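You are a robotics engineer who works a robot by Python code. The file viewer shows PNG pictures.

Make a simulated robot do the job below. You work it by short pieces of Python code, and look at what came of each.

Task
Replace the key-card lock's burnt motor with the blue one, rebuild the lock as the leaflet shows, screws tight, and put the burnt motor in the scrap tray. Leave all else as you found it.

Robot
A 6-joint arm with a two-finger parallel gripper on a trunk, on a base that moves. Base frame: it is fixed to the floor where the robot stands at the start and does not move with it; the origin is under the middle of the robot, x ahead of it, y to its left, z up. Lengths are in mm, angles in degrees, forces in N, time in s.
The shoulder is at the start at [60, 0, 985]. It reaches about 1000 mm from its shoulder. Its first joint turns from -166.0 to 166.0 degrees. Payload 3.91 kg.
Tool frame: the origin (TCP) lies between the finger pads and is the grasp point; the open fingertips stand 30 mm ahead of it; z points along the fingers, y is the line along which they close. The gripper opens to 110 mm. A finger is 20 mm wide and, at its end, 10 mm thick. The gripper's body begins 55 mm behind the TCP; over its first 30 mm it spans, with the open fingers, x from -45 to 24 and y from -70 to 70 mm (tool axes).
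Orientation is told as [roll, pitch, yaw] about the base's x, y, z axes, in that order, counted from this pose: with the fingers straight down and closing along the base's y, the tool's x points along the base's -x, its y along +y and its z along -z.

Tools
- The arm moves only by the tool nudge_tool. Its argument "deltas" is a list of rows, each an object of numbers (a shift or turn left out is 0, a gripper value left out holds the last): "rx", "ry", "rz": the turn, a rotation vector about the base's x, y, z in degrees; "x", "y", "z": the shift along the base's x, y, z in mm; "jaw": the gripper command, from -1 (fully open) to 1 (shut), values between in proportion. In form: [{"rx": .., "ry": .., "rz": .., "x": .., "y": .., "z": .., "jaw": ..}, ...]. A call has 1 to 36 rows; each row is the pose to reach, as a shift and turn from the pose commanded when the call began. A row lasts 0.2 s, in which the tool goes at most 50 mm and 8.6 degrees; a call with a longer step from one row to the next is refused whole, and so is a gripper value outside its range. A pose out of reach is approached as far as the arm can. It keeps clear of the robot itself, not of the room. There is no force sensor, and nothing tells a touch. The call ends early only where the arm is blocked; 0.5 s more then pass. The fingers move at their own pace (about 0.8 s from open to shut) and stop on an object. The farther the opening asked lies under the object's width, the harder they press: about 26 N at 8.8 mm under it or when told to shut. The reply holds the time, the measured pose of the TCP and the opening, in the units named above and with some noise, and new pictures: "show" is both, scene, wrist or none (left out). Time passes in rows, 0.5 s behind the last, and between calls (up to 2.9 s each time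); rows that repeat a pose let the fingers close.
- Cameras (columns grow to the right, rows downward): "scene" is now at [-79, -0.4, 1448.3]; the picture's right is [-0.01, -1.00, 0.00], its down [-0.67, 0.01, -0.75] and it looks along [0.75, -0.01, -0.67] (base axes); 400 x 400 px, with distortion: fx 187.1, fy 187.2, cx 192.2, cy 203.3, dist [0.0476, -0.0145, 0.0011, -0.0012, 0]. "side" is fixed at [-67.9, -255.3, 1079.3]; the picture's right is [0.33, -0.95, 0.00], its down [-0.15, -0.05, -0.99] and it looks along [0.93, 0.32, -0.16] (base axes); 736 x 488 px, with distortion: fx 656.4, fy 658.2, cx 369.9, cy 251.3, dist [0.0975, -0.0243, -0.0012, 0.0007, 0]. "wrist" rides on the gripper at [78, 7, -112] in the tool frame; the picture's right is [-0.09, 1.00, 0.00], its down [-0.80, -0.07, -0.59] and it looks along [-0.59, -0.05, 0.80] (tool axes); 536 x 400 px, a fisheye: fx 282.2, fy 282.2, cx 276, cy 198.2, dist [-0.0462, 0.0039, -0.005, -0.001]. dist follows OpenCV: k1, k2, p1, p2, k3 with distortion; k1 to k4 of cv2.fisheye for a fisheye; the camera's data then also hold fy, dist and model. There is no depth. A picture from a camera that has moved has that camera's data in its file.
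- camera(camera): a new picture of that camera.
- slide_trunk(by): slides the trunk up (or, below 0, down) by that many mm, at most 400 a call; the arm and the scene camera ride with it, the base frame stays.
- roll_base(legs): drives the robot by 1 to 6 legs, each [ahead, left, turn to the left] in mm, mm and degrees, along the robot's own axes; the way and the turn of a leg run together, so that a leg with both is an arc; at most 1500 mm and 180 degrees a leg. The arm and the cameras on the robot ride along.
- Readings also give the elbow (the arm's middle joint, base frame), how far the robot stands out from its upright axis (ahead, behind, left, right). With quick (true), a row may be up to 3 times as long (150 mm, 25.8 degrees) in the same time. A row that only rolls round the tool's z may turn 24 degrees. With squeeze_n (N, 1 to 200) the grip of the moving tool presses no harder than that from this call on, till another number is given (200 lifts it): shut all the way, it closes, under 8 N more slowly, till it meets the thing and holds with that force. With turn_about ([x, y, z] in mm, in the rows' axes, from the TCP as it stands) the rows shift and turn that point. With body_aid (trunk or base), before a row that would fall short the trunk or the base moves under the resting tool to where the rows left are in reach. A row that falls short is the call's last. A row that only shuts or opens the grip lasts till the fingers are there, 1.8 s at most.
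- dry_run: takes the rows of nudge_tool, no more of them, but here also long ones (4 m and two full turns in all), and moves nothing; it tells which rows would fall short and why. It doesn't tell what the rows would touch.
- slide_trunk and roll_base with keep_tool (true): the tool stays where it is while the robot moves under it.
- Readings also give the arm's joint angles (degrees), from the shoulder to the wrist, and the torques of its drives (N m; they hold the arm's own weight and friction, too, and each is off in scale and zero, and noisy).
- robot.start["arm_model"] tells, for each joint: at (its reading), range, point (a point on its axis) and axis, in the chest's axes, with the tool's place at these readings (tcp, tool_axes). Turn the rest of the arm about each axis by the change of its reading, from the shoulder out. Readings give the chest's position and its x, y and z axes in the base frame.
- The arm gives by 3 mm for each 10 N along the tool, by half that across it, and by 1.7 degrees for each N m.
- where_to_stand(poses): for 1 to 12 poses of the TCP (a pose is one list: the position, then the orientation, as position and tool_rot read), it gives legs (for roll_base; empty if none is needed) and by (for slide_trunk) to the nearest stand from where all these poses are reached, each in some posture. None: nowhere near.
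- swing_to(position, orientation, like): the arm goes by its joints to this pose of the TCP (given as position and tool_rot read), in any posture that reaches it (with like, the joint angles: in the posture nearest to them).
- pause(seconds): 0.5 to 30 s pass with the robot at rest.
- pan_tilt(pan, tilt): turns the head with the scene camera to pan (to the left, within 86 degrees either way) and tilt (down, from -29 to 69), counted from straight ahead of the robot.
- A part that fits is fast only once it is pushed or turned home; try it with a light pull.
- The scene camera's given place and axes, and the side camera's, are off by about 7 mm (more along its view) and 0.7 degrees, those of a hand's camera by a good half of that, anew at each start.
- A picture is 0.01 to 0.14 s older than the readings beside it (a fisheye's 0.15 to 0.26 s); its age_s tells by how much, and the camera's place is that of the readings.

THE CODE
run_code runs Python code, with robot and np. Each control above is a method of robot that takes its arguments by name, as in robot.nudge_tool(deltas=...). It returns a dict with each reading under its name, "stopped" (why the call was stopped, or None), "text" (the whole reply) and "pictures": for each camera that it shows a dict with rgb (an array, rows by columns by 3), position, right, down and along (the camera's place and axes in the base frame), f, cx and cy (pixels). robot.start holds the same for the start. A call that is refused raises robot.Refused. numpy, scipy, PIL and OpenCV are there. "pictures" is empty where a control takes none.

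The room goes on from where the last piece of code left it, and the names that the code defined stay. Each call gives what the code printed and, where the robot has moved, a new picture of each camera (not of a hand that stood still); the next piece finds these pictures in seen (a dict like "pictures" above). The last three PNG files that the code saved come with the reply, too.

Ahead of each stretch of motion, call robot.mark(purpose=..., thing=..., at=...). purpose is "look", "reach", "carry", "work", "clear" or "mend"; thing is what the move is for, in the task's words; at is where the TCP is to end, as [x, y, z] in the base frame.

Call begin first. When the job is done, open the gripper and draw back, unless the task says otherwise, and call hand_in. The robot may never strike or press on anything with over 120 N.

Request:
begin()

```text
The code runs in /workdir/runs/start0.
time_s: 0.0
position: [482.3, 192.7, 1021.4]
tool_rot: [0.0, 0.0, 0.1]
width: 110.0
joint angles: [-32.6, 25.0, 0.0, 84.8, 0.0, 70.2, 32.6]
joint torques: [1.8, -16.05, 1.28, -8.57, -0.85, -0.05, 0.17]
elbow: [174.6, 71.7, 1396.5]
trunk travel left (down, up): [-400.0, 140.0]
robot x, y, heading: [3.3, 2.0, -0.2]
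stands out: [531.0, 280.0, 300.0, 280.0]
chest position: [1.2, 1.0, 984.4]
chest axes: [[1.0, 0.0, -0.0007], [0.0, 1.0, -0.0007], [0.0007, 0.0007, 1.0]]
head pan, tilt: [-0.9, 41.7]
at 0 s; pictures: scene, wrist, side
```

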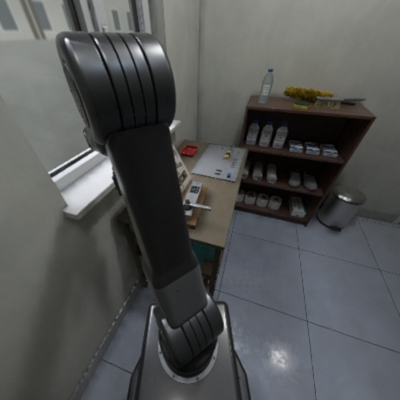

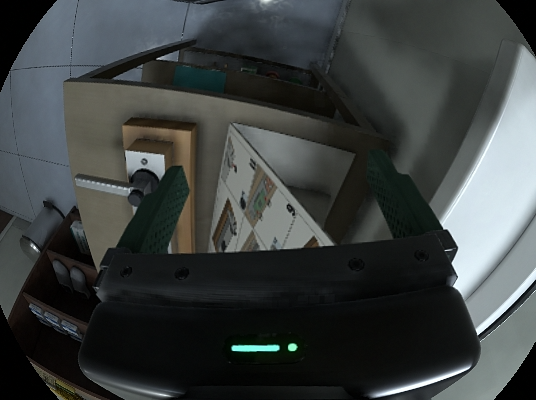

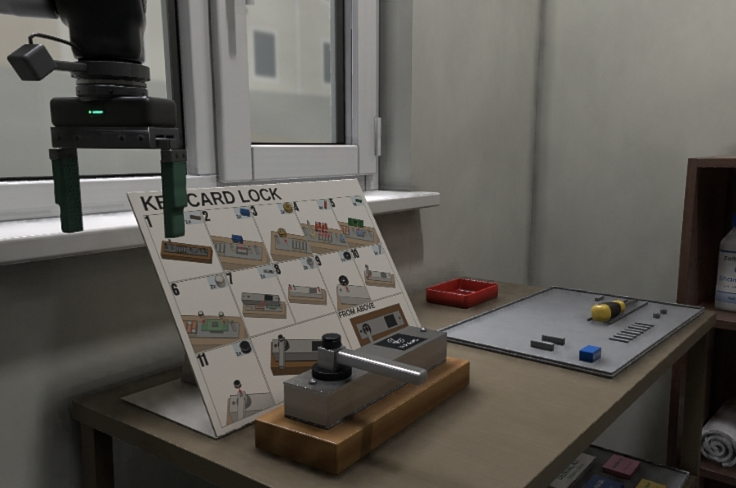

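```python
import cv2, json
from PIL import Image
s=robot.start
print(s.keys())
print(s['text'])
print(s['arm_model'])
for k,p in s['pictures'].items():
    print(k,{a:(b if a!='rgb' else b.shape) for a,b in p.items()})
def crop(p,x0,y0,x1,y1,sc,name):
    im=p['rgb'] if isinstance(p,dict) else p
    c=im[y0:y1,x0:x1]
    c=cv2.resize(c,None,fx=sc,fy=sc,interpolation=cv2.INTER_CUBIC)
    Image.fromarray(c).save(name)
p=s['pictures']['side']
crop(p,120,170,440,440,4,'a.png')
crop(p,410,260,730,400,4,'b.png')
crop(s['pictures']['scene'],130,120,290,280,6,'c.png')
```

```text
dict_keys(['stopped', 'text', 'time_s', 'position', 'tool_rot', 'width', 'joint angles', 'joint torques', 'elbow', 'trunk travel left (down, up)', 'robot x, y, heading', 'stands out', 'chest position', 'chest axes', 'head pan, tilt', 'pictures', 'arm_model'])
time_s: 0.0
position: [482.3, 192.7, 1021.4]
tool_rot: [0.0, 0.0, 0.1]
width: 110.0
joint angles: [-32.6, 25.0, 0.0, 84.8, 0.0, 70.2, 32.6]
joint torques: [1.8, -16.05, 1.28, -8.57, -0.85, -0.05, 0.17]
elbow: [174.6, 71.7, 1396.5]
trunk travel left (down, up): [-400.0, 140.0]
robot x, y, heading: [3.3, 2.0, -0.2]
stands out: [531.0, 280.0, 300.0, 280.0]
chest position: [1.2, 1.0, 984.4]
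chest axes: [[1.0, 0.0, -0.0007], [0.0, 1.0, -0.0007], [0.0007, 0.0007, 1.0]]
head pan, tilt: [-0.9, 41.7]
{'at': [-32.55, 24.95, 0.0, 84.8, 0.0, 70.25, 32.56], 'range': [[-164.0, 164.0], [-84.0, 118.0], [0.0, 0.0], [2.0, 152.0], [-164.0, 164.0], [-115.0, 115.0], [-172.0, 172.0]], 'point': [[59.4, -0.6, -179.8], [59.3, -0.7, 0.2], [105.1, 28.5, 117.2], [173.7, 72.3, 411.3], [250.9, 121.6, 325.4], [480.2, 190.7, 242.8], [480.2, 190.8, 172.8]], 'axis': [[0.0007, 0.0007, -1.0], [-0.5381, 0.8429, 0.0002], [0.0, 0.0, 0.0], [-0.5381, 0.8429, 0.0002], [0.7935, 0.5067, -0.337], [-0.5381, 0.8429, 0.0001], [0.0008, 0.0007, -1.0]], 'slides': [False, False, False, False, False, False, False], 'tcp': [480.3, 190.9, 37.8], 'tool_axes': [[-1.0, 0.0001, -0.0008], [0.0001, 1.0, 0.0007], [0.0008, 0.0007, -1.0]]}
scene {'position': array([-7.9000e+01, -4.0000e-01,  1.4483e+03]), 'right': array([-1.500e-02, -9.999e-01,  7.000e-04]), 'down': array([-0.6662,  0.0095, -0.7457]), 'along': array([ 0.7456, -0.0117, -0.6663]), 'f': 187.1, 'cx': 192.2, 'cy': 203.3, 'fy': 187.2, 'dist': array([ 0.0476, -0.0145,  0.0011, -0.0012,  0.    ]), 'model': 'radial', 'age_s': 0.063, 'rgb': (400, 400, 3)}
wrist {'position': array([ 403.3,  197.9, 1131.5]), 'right': array([ 0.0863,  0.9963, -0.001 ]), 'down': array([ 0.8012, -0.0688,  0.5945]), 'along': array([ 0.5921, -0.0521, -0.8042]), 'f': 282.2, 'cx': 276.0, 'cy': 198.2, 'fy': 282.2, 'dist': array([-0.0462,  0.0039, -0.005 , -0.001 ]), 'model': 'fisheye', 'age_s': 0.24, 'rgb': (400, 536, 3)}
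side {'position': array([ -67.9, -255.3, 1079.3]), 'right': array([ 0.3266, -0.9452,  0.    ]), 'down': array([-0.152 , -0.0525, -0.987 ]), 'along': array([ 0.9329,  0.3223, -0.1608]), 'f': 656.4, 'cx': 369.9, 'cy': 251.3, 'fy': 658.2, 'dist': array([ 0.0975, -0.0243, -0.0012,  0.0007,  0.    ]), 'model': 'radial', 'age_s': 0.083, 'rgb': (488, 736, 3)}
at 0 s; pictures: a.png, b.png, c.png
```

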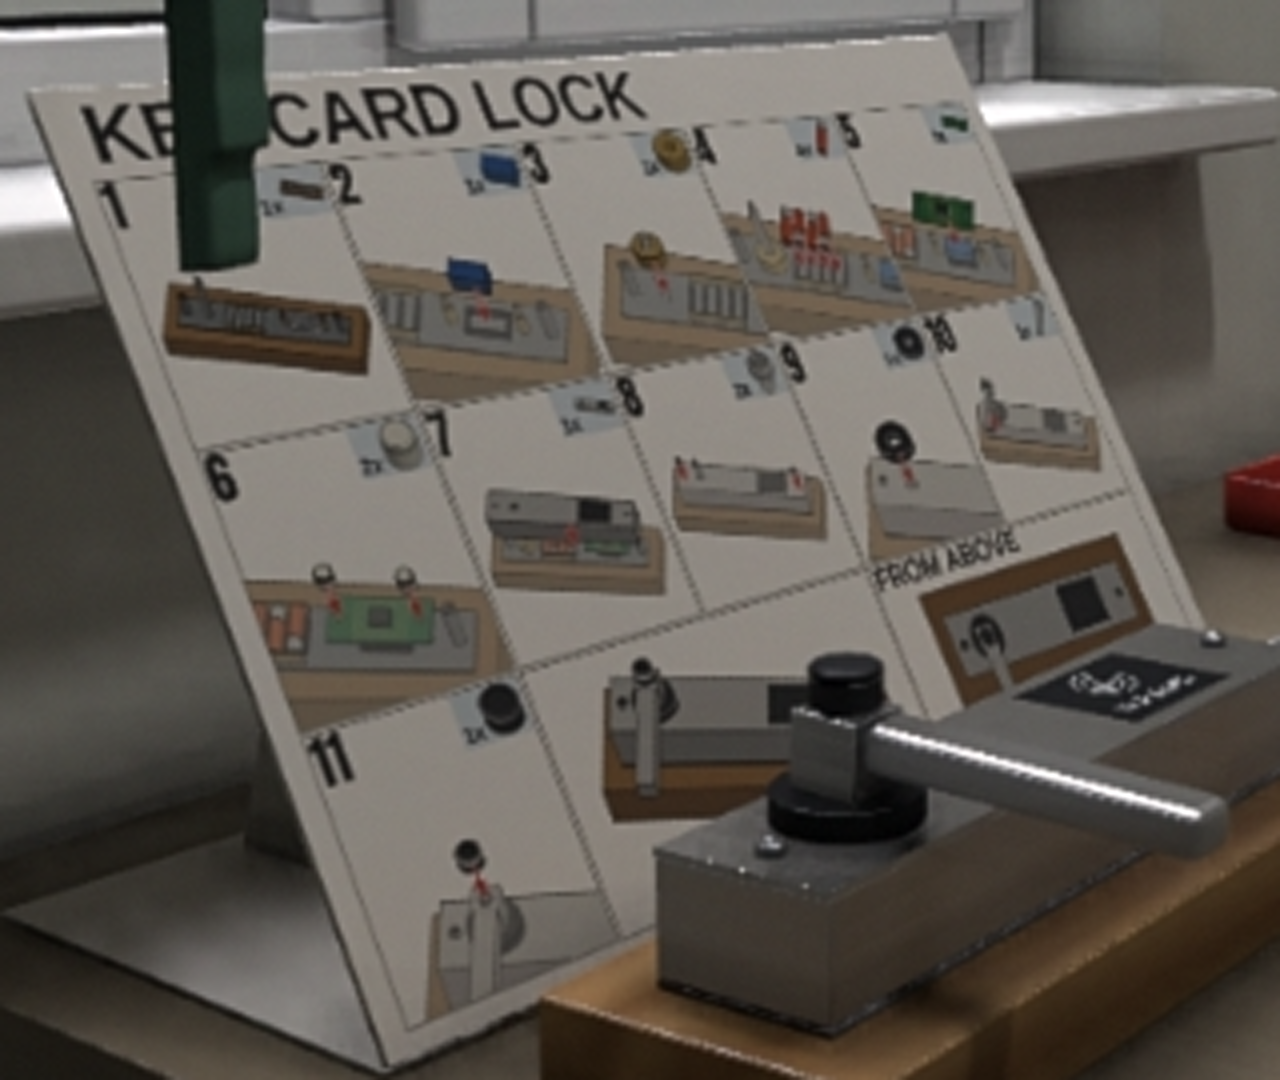

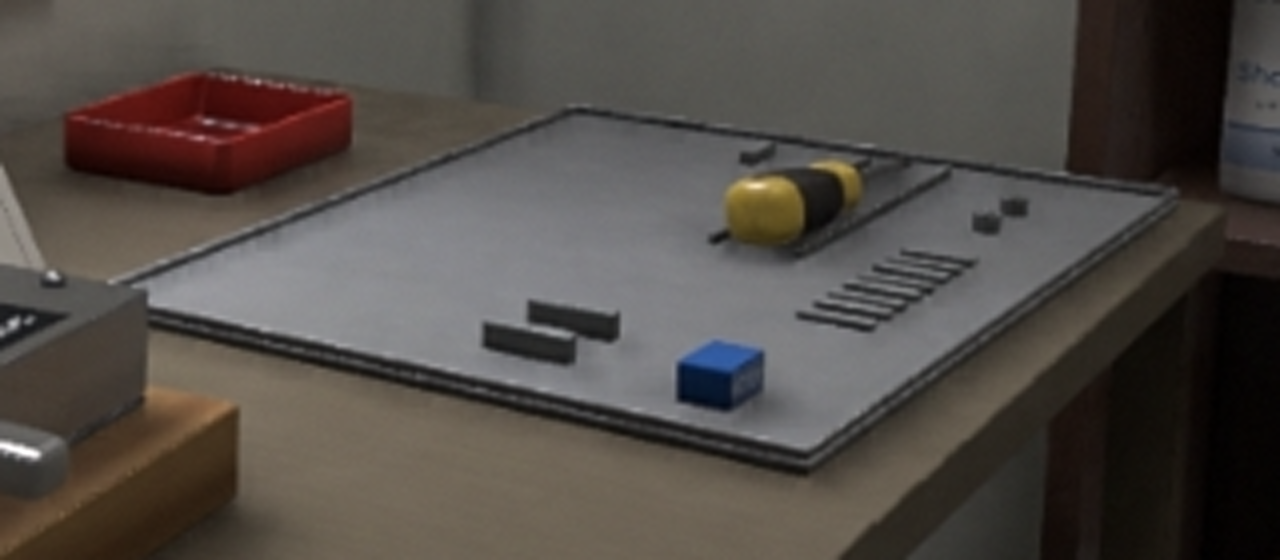

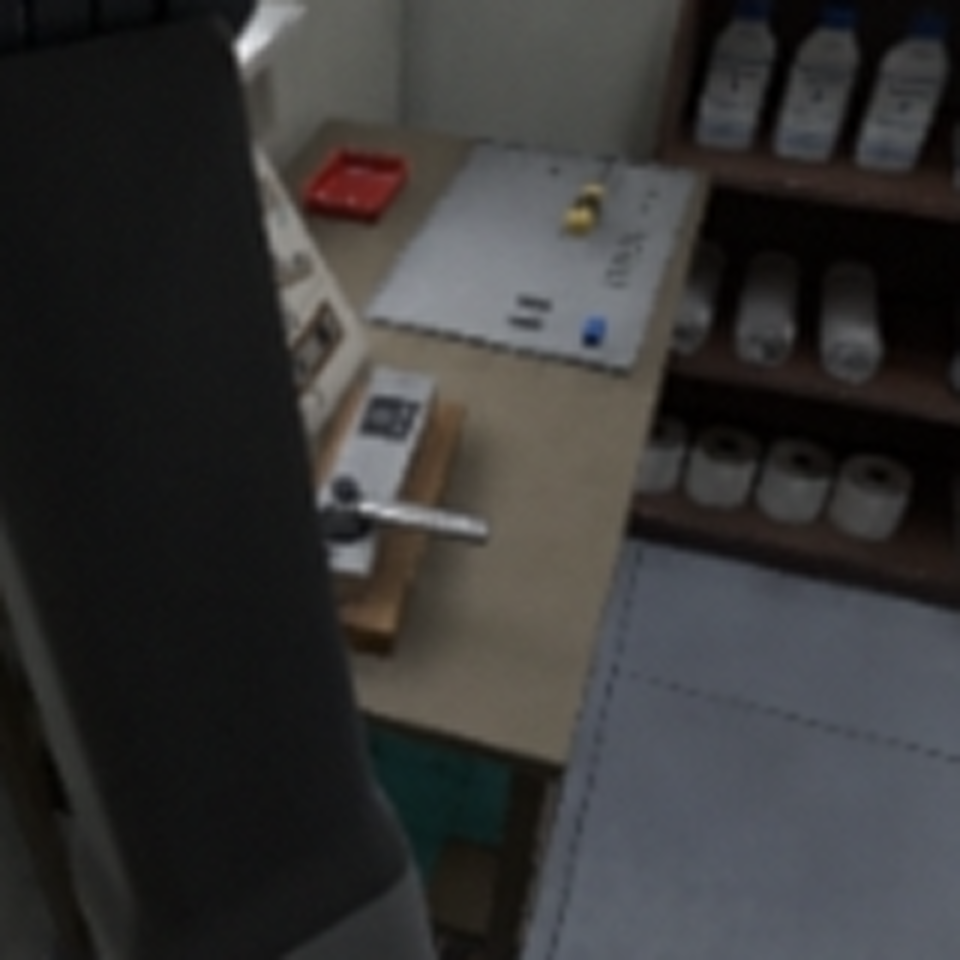

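```python
from scipy.spatial.transform import Rotation as Rot
from scipy.optimize import least_squares
np.set_printoptions(precision=2,suppress=True,linewidth=160)
def Kof(p): return np.array([[p['f'],0,p['cx']],[0,p['fy'],p['cy']],[0,0,1.]])
def Rof(p):
    R=np.stack([p['right'],p['down'],p['along']],1).astype(float)
    u,_,vt=np.linalg.svd(R); return u@vt
def ray(p,uv):
    uv=np.array(uv,float).reshape(-1,1,2)
    if p['model']=='fisheye':
        n=cv2.fisheye.undistortPoints(uv,Kof(p),np.array(p['dist'],float))
    else:
        n=cv2.undistortPoints(uv,Kof(p),np.array(p['dist'],float))
    n=n.reshape(-1,2); d=np.c_[n,np.ones(len(n))]@Rof(p).T
    d/=np.linalg.norm(d,axis=1,keepdims=True)
    return d[0] if len(d)==1 else d
def proj(p,X):
    X=np.array(X,float); sh=X.shape; X=X.reshape(-1,3)
    c=(X-p['position'])@Rof(p)
    k=np.array(p['dist'],float)
    if p['model']=='fisheye':
        r=np.hypot(c[:,0],c[:,1])+1e-12; th=np.arctan2(r,c[:,2])
        td=th*(1+k[0]*th**2+k[1]*th**4+k[2]*th**6+k[3]*th**8)
        x=c[:,0]/r*td; y=c[:,1]/r*td
    else:
        a=c[:,0]/c[:,2]; b=c[:,1]/c[:,2]; r2=a*a+b*b
        f=1+k[0]*r2+k[1]*r2**2+k[4]*r2**3
        x=a*f+2*k[2]*a*b+k[3]*(r2+2*a*a); y=b*f+k[2]*(r2+2*b*b)+2*k[3]*a*b
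    return np.stack([x*p['f']+p['cx'],y*p['fy']+p['cy']],1).reshape(sh[:-1]+(2,))
def onz(p,uv,z):
    d=ray(p,uv); t=(z-p['position'][2])/d[...,2]
    return p['position']+d*np.array(t)[...,None]
def tri(*obs):
    A=np.zeros((3,3)); b=np.zeros(3)
    for p,uv in obs:
        d=ray(p,uv); M=np.eye(3)-np.outer(d,d); A+=M; b+=M@p['position']
    X=np.linalg.solve(A,b)
    return X,[np.round(proj(p,X)-np.array(uv),1) for p,uv in obs]
def avg(cam,n=6):
    ps=[robot.camera(camera=cam) for i in range(n)]
    p=dict(ps[-1]['pictures'][cam])
    p['rgb']=np.mean([q['pictures'][cam]['rgb'].astype(float) for q in ps],0).round().astype(np.uint8)
    for k in ['position','right','down','along']:
        p[k]=np.mean([q['pictures'][cam][k] for q in ps],0)
    p['rd']=ps
    return p
def zoom(p,x0,y0,x1,y1,sc,name,gam=1.0,grid=10,pts=None):
    im=p['rgb'] if isinstance(p,dict) else p
    c=im[y0:y1,x0:x1]
    if gam!=1: c=(255*(c/255.)**gam).astype(np.uint8)
    c=cv2.resize(c,None,fx=sc,fy=sc,interpolation=cv2.INTER_CUBIC).copy()
    if grid:
        for x in range(-(-x0//grid)*grid,x1,grid):
            X=int((x-x0+.5)*sc); cv2.line(c,(X,0),(X,8),(255,255,0),1)
            if x%(2*grid)==0: cv2.putText(c,str(x),(X-12,20),0,0.4,(255,255,0),1)
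        for y in range(-(-y0//grid)*grid,y1,grid):
            Y=int((y-y0+.5)*sc); cv2.line(c,(0,Y),(8,Y),(255,255,0),1)
            if y%(2*grid)==0: cv2.putText(c,str(y),(10,Y+4),0,0.4,(255,255,0),1)
    if pts is not None:
        for u,v in np.array(pts).reshape(-1,2):
            cv2.circle(c,(int(round((u-x0+.5)*sc)),int(round((v-y0+.5)*sc))),2,(255,0,255),-1)
    Image.fromarray(c).save(name); return c
side0=avg('side',8); sc0=avg('scene',6); w0=avg('wrist',6)
print(side0['rd'][-1]['text'])
zoom(side0,230,290,490,488,5,'a.png',0.8)
zoom(w0,50,60,400,280,4,'b.png',0.7)
zoom(side0,120,170,440,440,4,'c.png',0.8)
```

```text
taken
at 0 s; pictures: a.png, b.png, c.png
```

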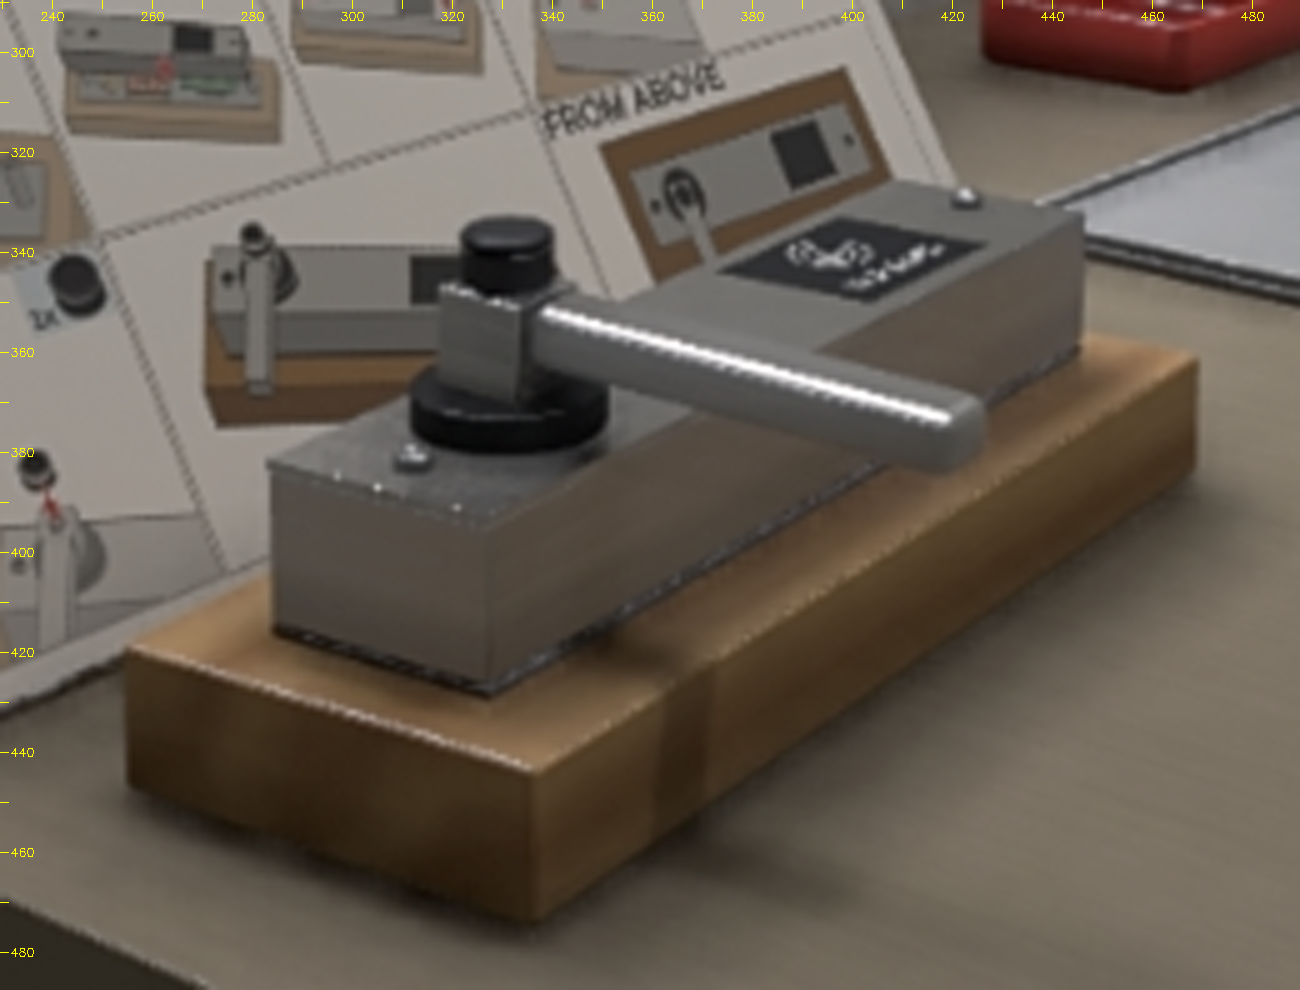

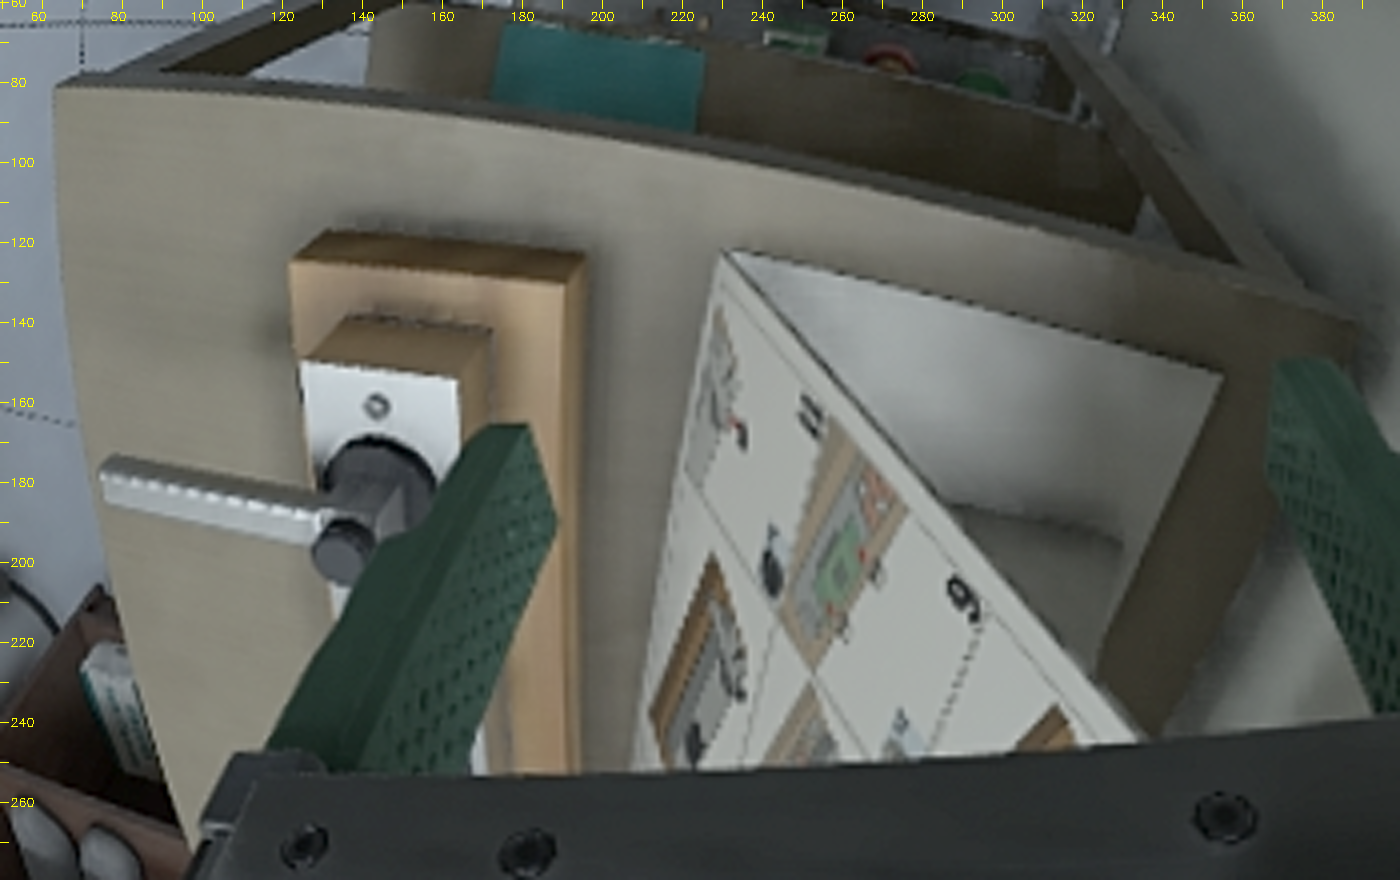

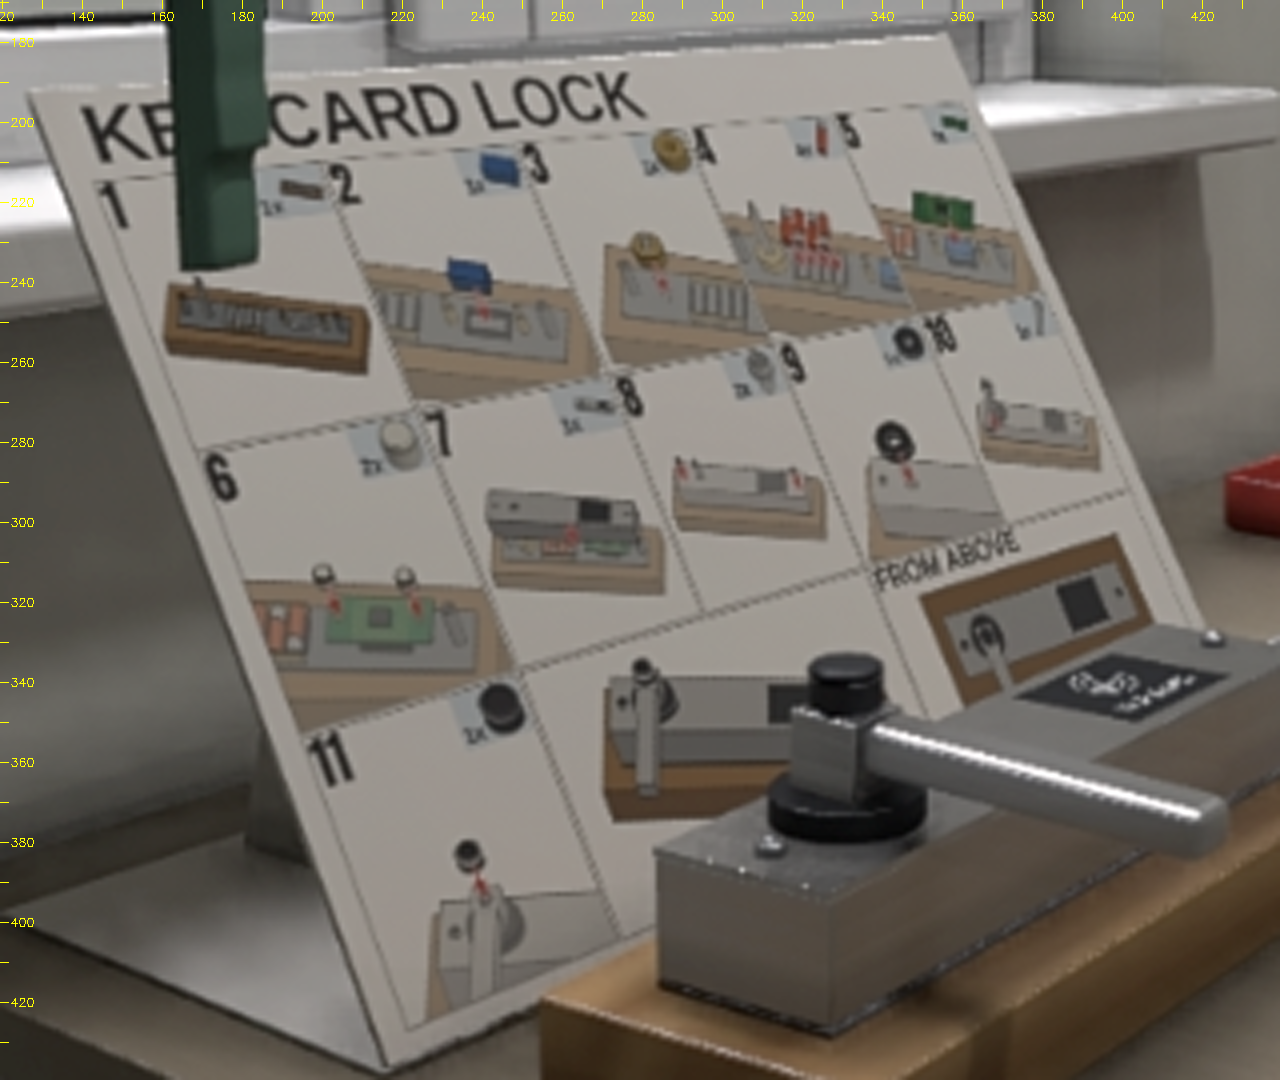

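```python
def zp(x0,y0,sc): return lambda X,Y:(x0+X/sc-.5,y0+Y/sc-.5)
a=zp(230,290,5); b=zp(50,60,4); c=zp(130,120,6)
P={'blk_tr':((533,770),(290,262)),'blk_br':((533,922),(327,231)),'blk_tl':((127,648),(567,282)),'blk_bl':((127,786),(586,254)),
'cov_tr':((490,526),(301,361)),'cov_tl':((270,463),(456,378)),'screw1':((413,455),(376,405)),'cap':((507,233),(338,553))}
for k,(u,v) in P.items(): print(k,*tri((side0,a(*u)),(w0,b(*v))))
print('leaf corner',*tri((side0,(216.5,438)),(w0,b(724,250))))
print('blue',*tri((side0,(590,349)),(sc0,c(595,326))))
print('mat FR',*tri((side0,(611.5,373)),(sc0,c(632,368))))
print('mat BR',*tri((side0,(703,307)),(sc0,c(698,170))))
print('mat BL',*tri((side0,(553,287)),(sc0,c(483,143))))
print('tab BR',*tri((side0,(715,311)),(sc0,c(712,176))))
print('tab FR',*tri((w0,b(55,86)),(sc0,c(562,768))))
zoom(sc0,0,0,400,400,3,'a.png',0.7,20)
zoom(side0,410,260,730,400,4,'b.png',0.8)
```

```text
blk_tr [501.39 -27.38 791.75] [array([ 3.9, -3.5]), array([ 2. , -2.8])]
blk_br [501.57 -27.38 760.31] [array([ 4.1, -3.5]), array([ 2. , -2.8])]
blk_tl [527.57  76.52 791.05] [array([ 3.8, -2.6]), array([ 2.1, -2.8])]
blk_bl [528.06  76.03 760.77] [array([ 5. , -3.4]), array([ 2.6, -3.4])]
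cov_tr [524.3   -8.83 830.88] [array([ 3.6, -3.5]), array([ 2.2, -3.1])]
cov_tl [538.32  47.47 832.26] [array([ 3.7, -3.1]), array([ 2.3, -3.2])]
screw1 [542.68  16.95 835.79] [array([ 3. , -2.9]), array([ 1.9, -2.7])]
cap [572.39   8.45 876.06] [array([ 2.1, -2.4]), array([ 1.5, -2.2])]
leaf corner [533.34 126.22 760.64] [array([ 5.2, -3. ]), array([ 2.7, -3.4])]
blue [ 965.57 -255.07  770.34] [array([ 1.1, -0.6]), array([-0.2,  0.2])]
mat FR [ 902.81 -285.46  757.7 ] [array([ 1.6, -0.9]), array([-0.3,  0.2])]
mat BR [1359.12 -456.77  761.44] [array([ 1.9, -1. ]), array([-0.4,  0.3])]
mat BL [1447.9  -172.07  762.21] [array([ 1.6, -1. ]), array([-0.4,  0.3])]
tab BR [1352.12 -475.82  756.41] [array([ 1.5, -0.8]), array([-0.3,  0.2])]
tab FR [ 405.25 -146.46  761.23] [array([ 1.7, -2.8]), array([ 0.7, -1. ])]
at 0 s; pictures: a.png, b.png
```

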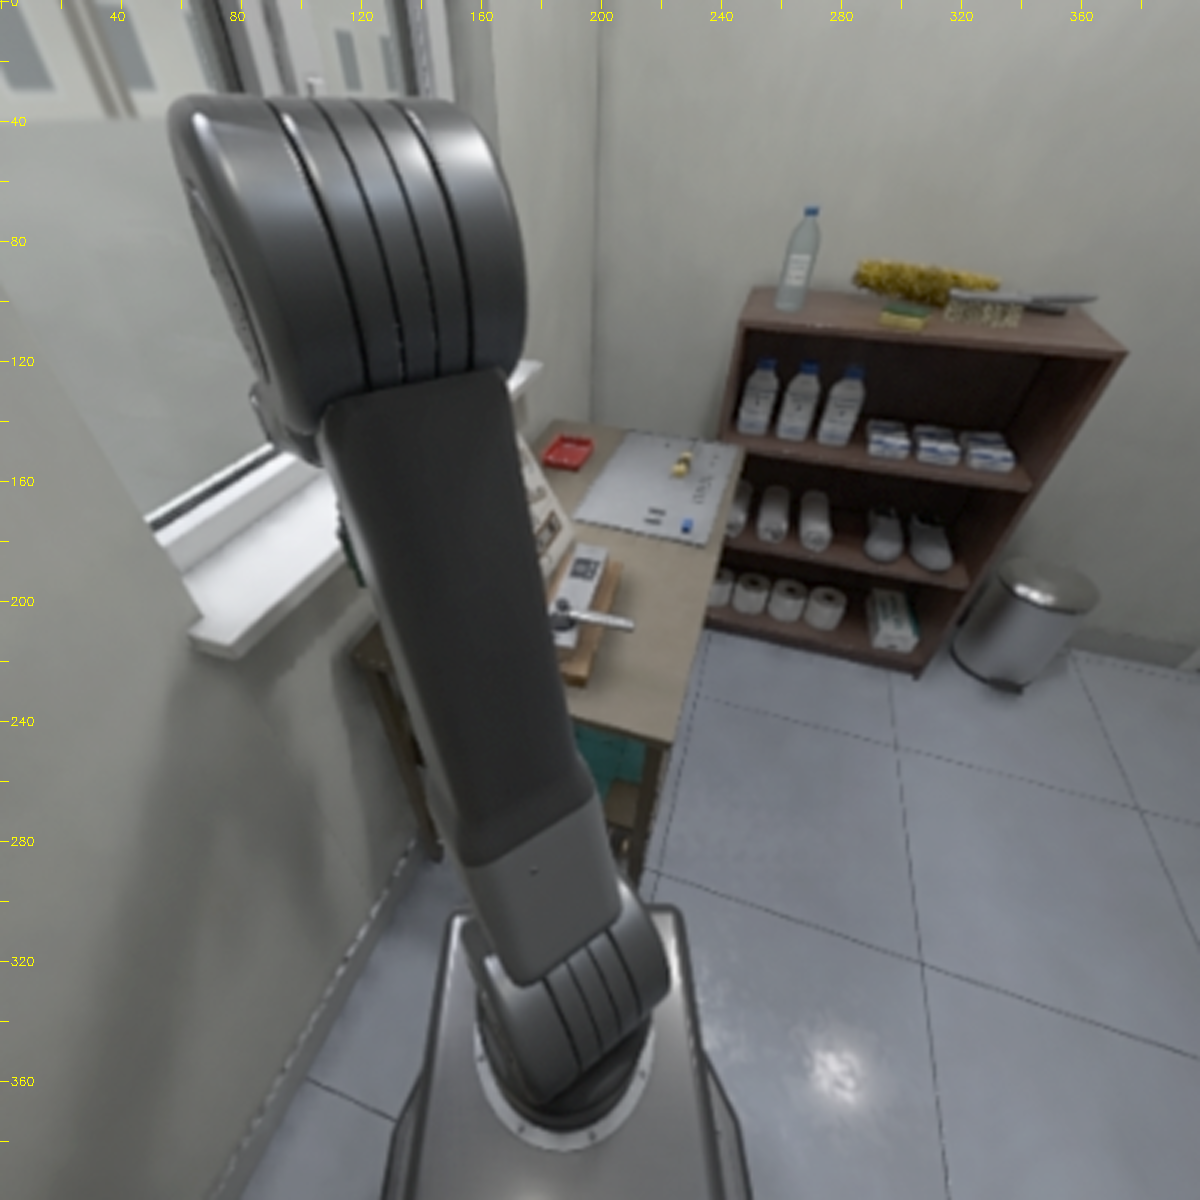

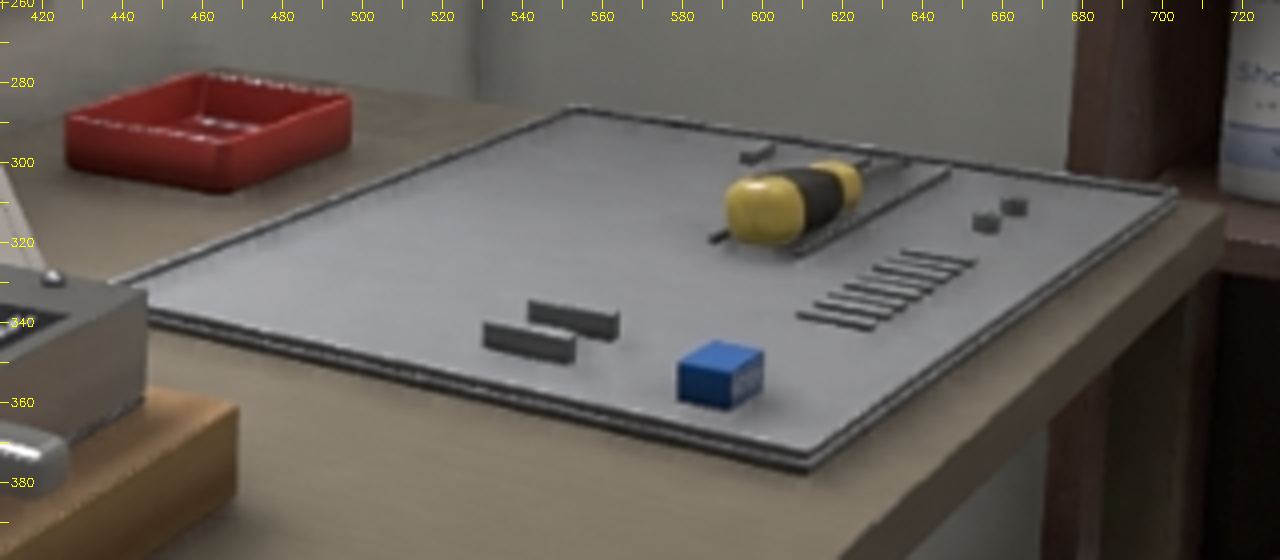

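```python
AM=robot.start['arm_model']
Q0=np.array(AM['at']); RNG=np.array(AM['range']); PT=np.array(AM['point']); AX=np.array(AM['axis'])
def fk_chest(q,allp=False):
    R=np.eye(3); t=np.zeros(3); pts=[]
    for i in range(7):
        pts.append(R@PT[i]+t)
        if i==2: continue
        Ri=Rot.from_rotvec(AX[i]/np.linalg.norm(AX[i])*np.radians(q[i]-Q0[i])).as_matrix()
        t=t+R@(PT[i]-Ri@PT[i]); R=R@Ri
    out=(R@np.array(AM['tcp'])+t, R@np.array(AM['tool_axes']).T)
    return out+(np.array(pts),) if allp else out
RD=np.diag([-1.,1,-1])
def rpy2R(r): return Rot.from_euler('xyz',r,degrees=True).as_matrix()@RD
def R2rpy(R): return Rot.from_matrix(R@RD.T).as_euler('xyz',degrees=True)
def Rz(a): return Rot.from_euler('z',a,degrees=True).as_matrix()
IDX=[0,1,3,4,5,6]
def ik(pos,R,chest,q0):
    cp,cR=chest
    pl=cR.T@(np.array(pos)-cp); Rl=cR.T@R
    def f(x):
        q=np.zeros(7); q[IDX]=x; p,Rr=fk_chest(q)
        return np.r_[p-pl,200*Rot.from_matrix(Rr@Rl.T).as_rotvec()]
    x0=np.clip(np.array(q0,float)[IDX],RNG[IDX,0]+.01,RNG[IDX,1]-.01)
    r=least_squares(f,x0,bounds=(RNG[IDX,0],RNG[IDX,1]))
    q=np.zeros(7); q[IDX]=r.x
    return q,np.linalg.norm(r.fun)
print(fk_chest(Q0))
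TO=np.array([405.,-146,0]); TA=-19.2; TR=Rz(TA)
def T2B(u,v,z=0): return TO+TR@np.array([u,v,z])
def B2T(X): return (np.array(X)-TO)@TR
e=zp(410,260,4)
for k,uv,z in [('tray1',e(228,190),760),('tray2',e(68,165),760),('tray3',e(352,143),760),('sd back',e(752,212),777),('sd neck',e(845,183),777),('sd tip',e(905,162),770),('rib1',e(484,345),763),('rib1b',e(574,362),763),('rib2',e(618,340),763),('blue',e(720,408),763),('lad0',e(800,317),765),('lad1',e(975,264),765),('nub',e(988,232),763),('nub',e(1015,215),763),('nub3',e(745,163),763),
   ('screw2',a(967,197),836),('screw1',a(413,455),836),('blkBR',a(1197,357),791.5),('blkFR',a(533,770),791.5),('leafTL',(127,192),0)]:
    if z: X=onz(side0,uv,z); print(k,X,B2T(X))
for k,uv in [('shelfFR',(305,225)),('shelfL',(235,209)),('bin',(317,216)),('bin2',(338,230)),('leg',(214,300))]:
    X=onz(sc0,uv,0); print(k,X,B2T(X))
print('robot',B2T([0,0,0]),'sidecam',B2T(side0['position']))
```

```text
(array([480.3, 190.9,  37.8]), array([[-1.,  0.,  0.],
       [ 0.,  1.,  0.],
       [-0.,  0., -1.]]))
tray1 [1198.11  -20.94  760.  ] [707.86 378.93 760.  ]
tray2 [1222.98   66.86  760.  ] [702.48 470.02 760.  ]
tray3 [1322.13  -63.74  760.  ] [839.06 379.29 760.  ]
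sd back [1170.43 -262.79  777.  ] [761.26 141.43 777.  ]
sd neck [1242.53 -302.97  777.  ] [842.57 127.19 777.  ]
sd tip [1329.18 -332.71  770.  ] [934.17 127.61 770.  ]
rib1 [ 971.34 -165.73  763.  ] [541.33 167.62 763.  ]
rib1b [ 961.08 -200.41  763.  ] [543.04 131.5  763.  ]
rib2 [ 996.47 -214.81  763.  ] [581.2  129.53 763.  ]
blue [ 923.2 -253.8  763. ] [524.83  68.62 763.  ]
lad0 [1047.74 -282.08  765.  ] [651.74  82.87 765.  ]
lad1 [1158.12 -353.11  765.  ] [779.34  52.09 765.  ]
nub [1226.36 -362.99  763.  ] [847.04  65.2  763.  ]
nub [1263.98 -376.89  763.  ] [887.13  64.44 763.  ]
nub3 [1331.04 -259.24  763.  ] [911.77 197.6  763.  ]
screw2 [758.94 -44.51 836.  ] [300.87 212.24 836.  ]
screw1 [533.37  16.28 836.  ] [ 67.86 195.47 836.  ]
blkBR [ 780.71 -102.96  791.5 ] [340.66 164.21 791.5 ]
blkFR [493.64 -26.42 791.5 ] [ 44.38 142.08 791.5 ]
shelfFR [ 1195.7  -1168.11     0.  ] [1082.86 -705.22    0.  ]
shelfL [1439.17 -504.5     0.  ] [1094.55    1.55    0.  ]
bin [ 1321.42 -1352.34     0.  ] [1262.17 -837.86    0.  ]
bin2 [ 1128.78 -1456.64     0.  ] [1114.55 -999.71    0.  ]
leg [ 480.58 -169.54    0.  ] [79.12  2.62  0.  ]
robot [-430.49    4.69    0.  ] sidecam [-410.65 -258.74 1079.3 ]
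at 0 s; pictures: none, as the robot has not moved
```

```python
def leg_for(p0,p1):
    d=(Rz(-p0[2])@np.r_[np.array(p1[:2])-np.array(p0[:2]),0])[:2]; th=np.radians(p1[2]-p0[2])
    if abs(th)<1e-6: return [d[0],d[1],0]
    V=np.array([[np.sin(th),-(1-np.cos(th))],[1-np.cos(th),np.sin(th)]])/th
    w=np.linalg.solve(V,d); return [w[0],w[1],np.degrees(th)]
def along_leg(p0,leg,s):
    th=np.radians(leg[2])*s+1e-9
    V=np.array([[np.sin(th),-(1-np.cos(th))],[1-np.cos(th),np.sin(th)]])/th
    d=Rz(p0[2])[:2,:2]@V@(np.array(leg[:2])*s); return np.array([p0[0]+d[0],p0[1]+d[1],p0[2]+np.degrees(th)])
# leaflet top corner: intersect side ray with plane u = u of its bottom corner
uL=B2T([533,126,760])[0]; d=ray(side0,(127,192)); o=B2T(side0['position']); dT=d@TR
print('leaflet top',o+dT*(uL-o[0])/dT[0], 'bottom',B2T([533,126,760]))
goal=np.r_[T2B(450,-335)[:2],TA+90]; p0=np.array([3.3,2,-0.2]); print(goal)
sq=np.array([[x,y,0] for x in np.linspace(-280,280,29) for y in np.linspace(-280,280,29)])
for mid in [(130,-520,25),(200,-560,35),(100,-480,20)]:
    legs=[leg_for(p0,mid),leg_for(mid,goal)]; print(mid,np.round(legs))
    for st,lg in zip([p0,mid],legs):
        out=[]
        for s_ in np.linspace(0,1,8):
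            q=along_leg(st,lg,s_); B=B2T(sq@Rz(q[2]).T+[q[0],q[1],0])
            cl=np.hypot(np.maximum(-B[:,0],0),np.maximum(-B[:,1],0)).min()
            h=B2T(Rz(q[2])@[479,191,0]+[q[0],q[1],0]); out.append((round(cl),round(h[0]),round(h[1])))
        print('  ',out)
ch=(np.r_[goal[:2],985],Rz(goal[2]))
for nm,X in [('cap',T2B(110,205,890)),('tray',T2B(790,430,800)),('blue',T2B(560,70,795)),('nub',T2B(920,60,795)),('matfar',T2B(950,280,795))]:
    print(nm,*ik(X,rpy2R([0,0,goal[2]]),ch,Q0))
```

```text
leaflet top [  31.43  457.31 1021.52] bottom [ 31.43 298.97 760.  ]
[ 719.8  -610.36   70.8 ]
(130, -520, 25) [[  12. -541.   25.]
 [ 337. -512.   46.]]
   [(122, -37, 344), (113, -30, 296), (107, -20, 249), (105, -7, 203), (105, 9, 157), (109, 28, 112), (117, 49, 69), (127, 74, 27)]
   [(127, 74, 27), (107, 105, 34), (88, 135, 45), (81, 164, 59), (82, 191, 76), (78, 217, 96), (69, 239, 119), (55, 259, 144)]
(200, -560, 35) [[  20. -605.   35.]
 [ 278. -452.   36.]]
   [(122, -37, 344), (109, -34, 298), (100, -27, 252), (96, -15, 207), (96, 0, 163), (101, 19, 121), (111, 42, 80), (125, 68, 42)]
   [(125, 68, 42), (107, 99, 49), (91, 128, 58), (85, 157, 71), (83, 185, 86), (77, 211, 103), (68, 236, 122), (55, 259, 144)]
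(100, -480, 20) [[  12. -494.   20.]
 [ 354. -551.   51.]]
   [(122, -37, 344), (114, -28, 298), (109, -17, 252), (106, -4, 207), (106, 12, 163), (109, 30, 119), (113, 50, 77), (121, 72, 35)]
   [(121, 72, 35), (99, 104, 40), (81, 135, 48), (71, 164, 61), (75, 191, 77), (74, 217, 96), (67, 239, 119), (55, 259, 144)]
cap [-41.66  48.75   0.    68.98  -0.    62.33  41.66] 3.604863691654382e-13
tray [ 20.91  84.73   0.     8.41  -0.05  86.89 -20.91] 1.7460569832971832e-13
blue [  7.21  40.53   0.   113.08  -0.1   26.43  -7.12] 2.2109600339530755e-13
nub [ 47.95  55.83   0.    73.75  -0.07  50.42 -47.9 ] 1.0044020910691126e-13
matfar [ 36.95  76.49   0.    27.27  -0.05  76.25 -36.93] 2.4257635504311757e-13
at 0 s; pictures: none, as the robot has not moved
```

```python
mid=(130,-520,25)
legs=[[float(x) for x in leg_for(p0,mid)],[float(x) for x in leg_for(mid,goal)]]
robot.mark(purpose='reach',thing='key-card lock',at=[float(x) for x in T2B(259,144,1021)])
r=robot.roll_base(legs=legs); print(r['text'])
```

```text
time_s: 6.2
position: [688.7, -90.7, 1021.6]
tool_rot: [-0.1, 0.1, 70.1]
width: 110.0
joint angles: [-32.5, 25.0, 0.0, 84.8, 0.0, 70.3, 32.5]
joint torques: [2.18, -15.57, 0.8, -8.9, -0.94, 0.04, 0.2]
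elbow: [696.8, -419.2, 1396.4]
trunk travel left (down, up): [-400.0, 140.0]
robot x, y, heading: [706.8, -610.1, 70.1]
stands out: [531.0, 280.0, 300.0, 280.0]
chest position: [704.2, -608.3, 984.9]
chest axes: [[0.3405, 0.9402, -0.0006], [-0.9402, 0.3405, -0.0009], [-0.0007, 0.0009, 1.0]]
head pan, tilt: [-0.9, 41.7]
at 6 s; pictures: scene, wrist, side
```

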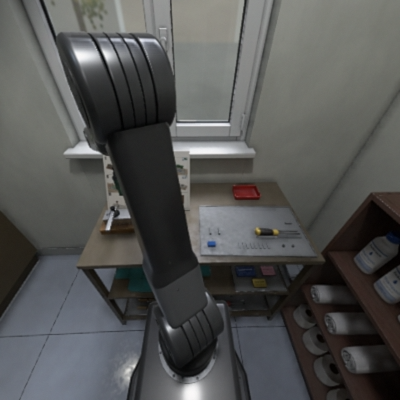

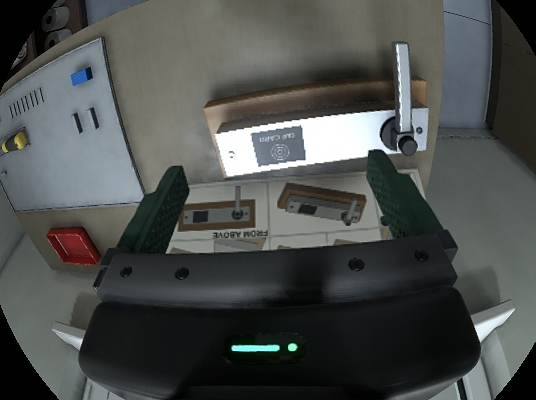

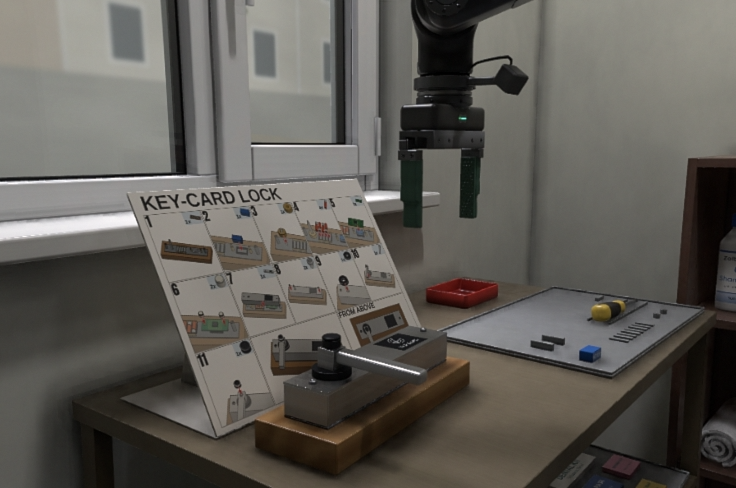

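```python
side1=avg('side',6); sc1=avg('scene',6); w1=avg('wrist',8)
print(w1['position'],[q['pictures']['wrist']['position'] for q in w1['rd']])
zoom(w1,190,20,450,240,5,'a.png',1.0)
zoom(w1,0,20,200,280,5,'b.png',0.8)
zoom(sc1,70,140,340,290,5,'c.png',0.8)
```

```text
[ 655.2 -160.1 1132.6] [array([ 655.2, -160.1, 1132.6]), array([ 655.2, -160.1, 1132.6]), array([ 655.2, -160.1, 1132.6]), array([ 655.2, -160.1, 1132.6]), array([ 655.2, -160.1, 1132.6]), array([ 655.2, -160.1, 1132.6]), array([ 655.2, -160.1, 1132.6]), array([ 655.2, -160.1, 1132.6])]
at 6 s; pictures: a.png, b.png, c.png
```

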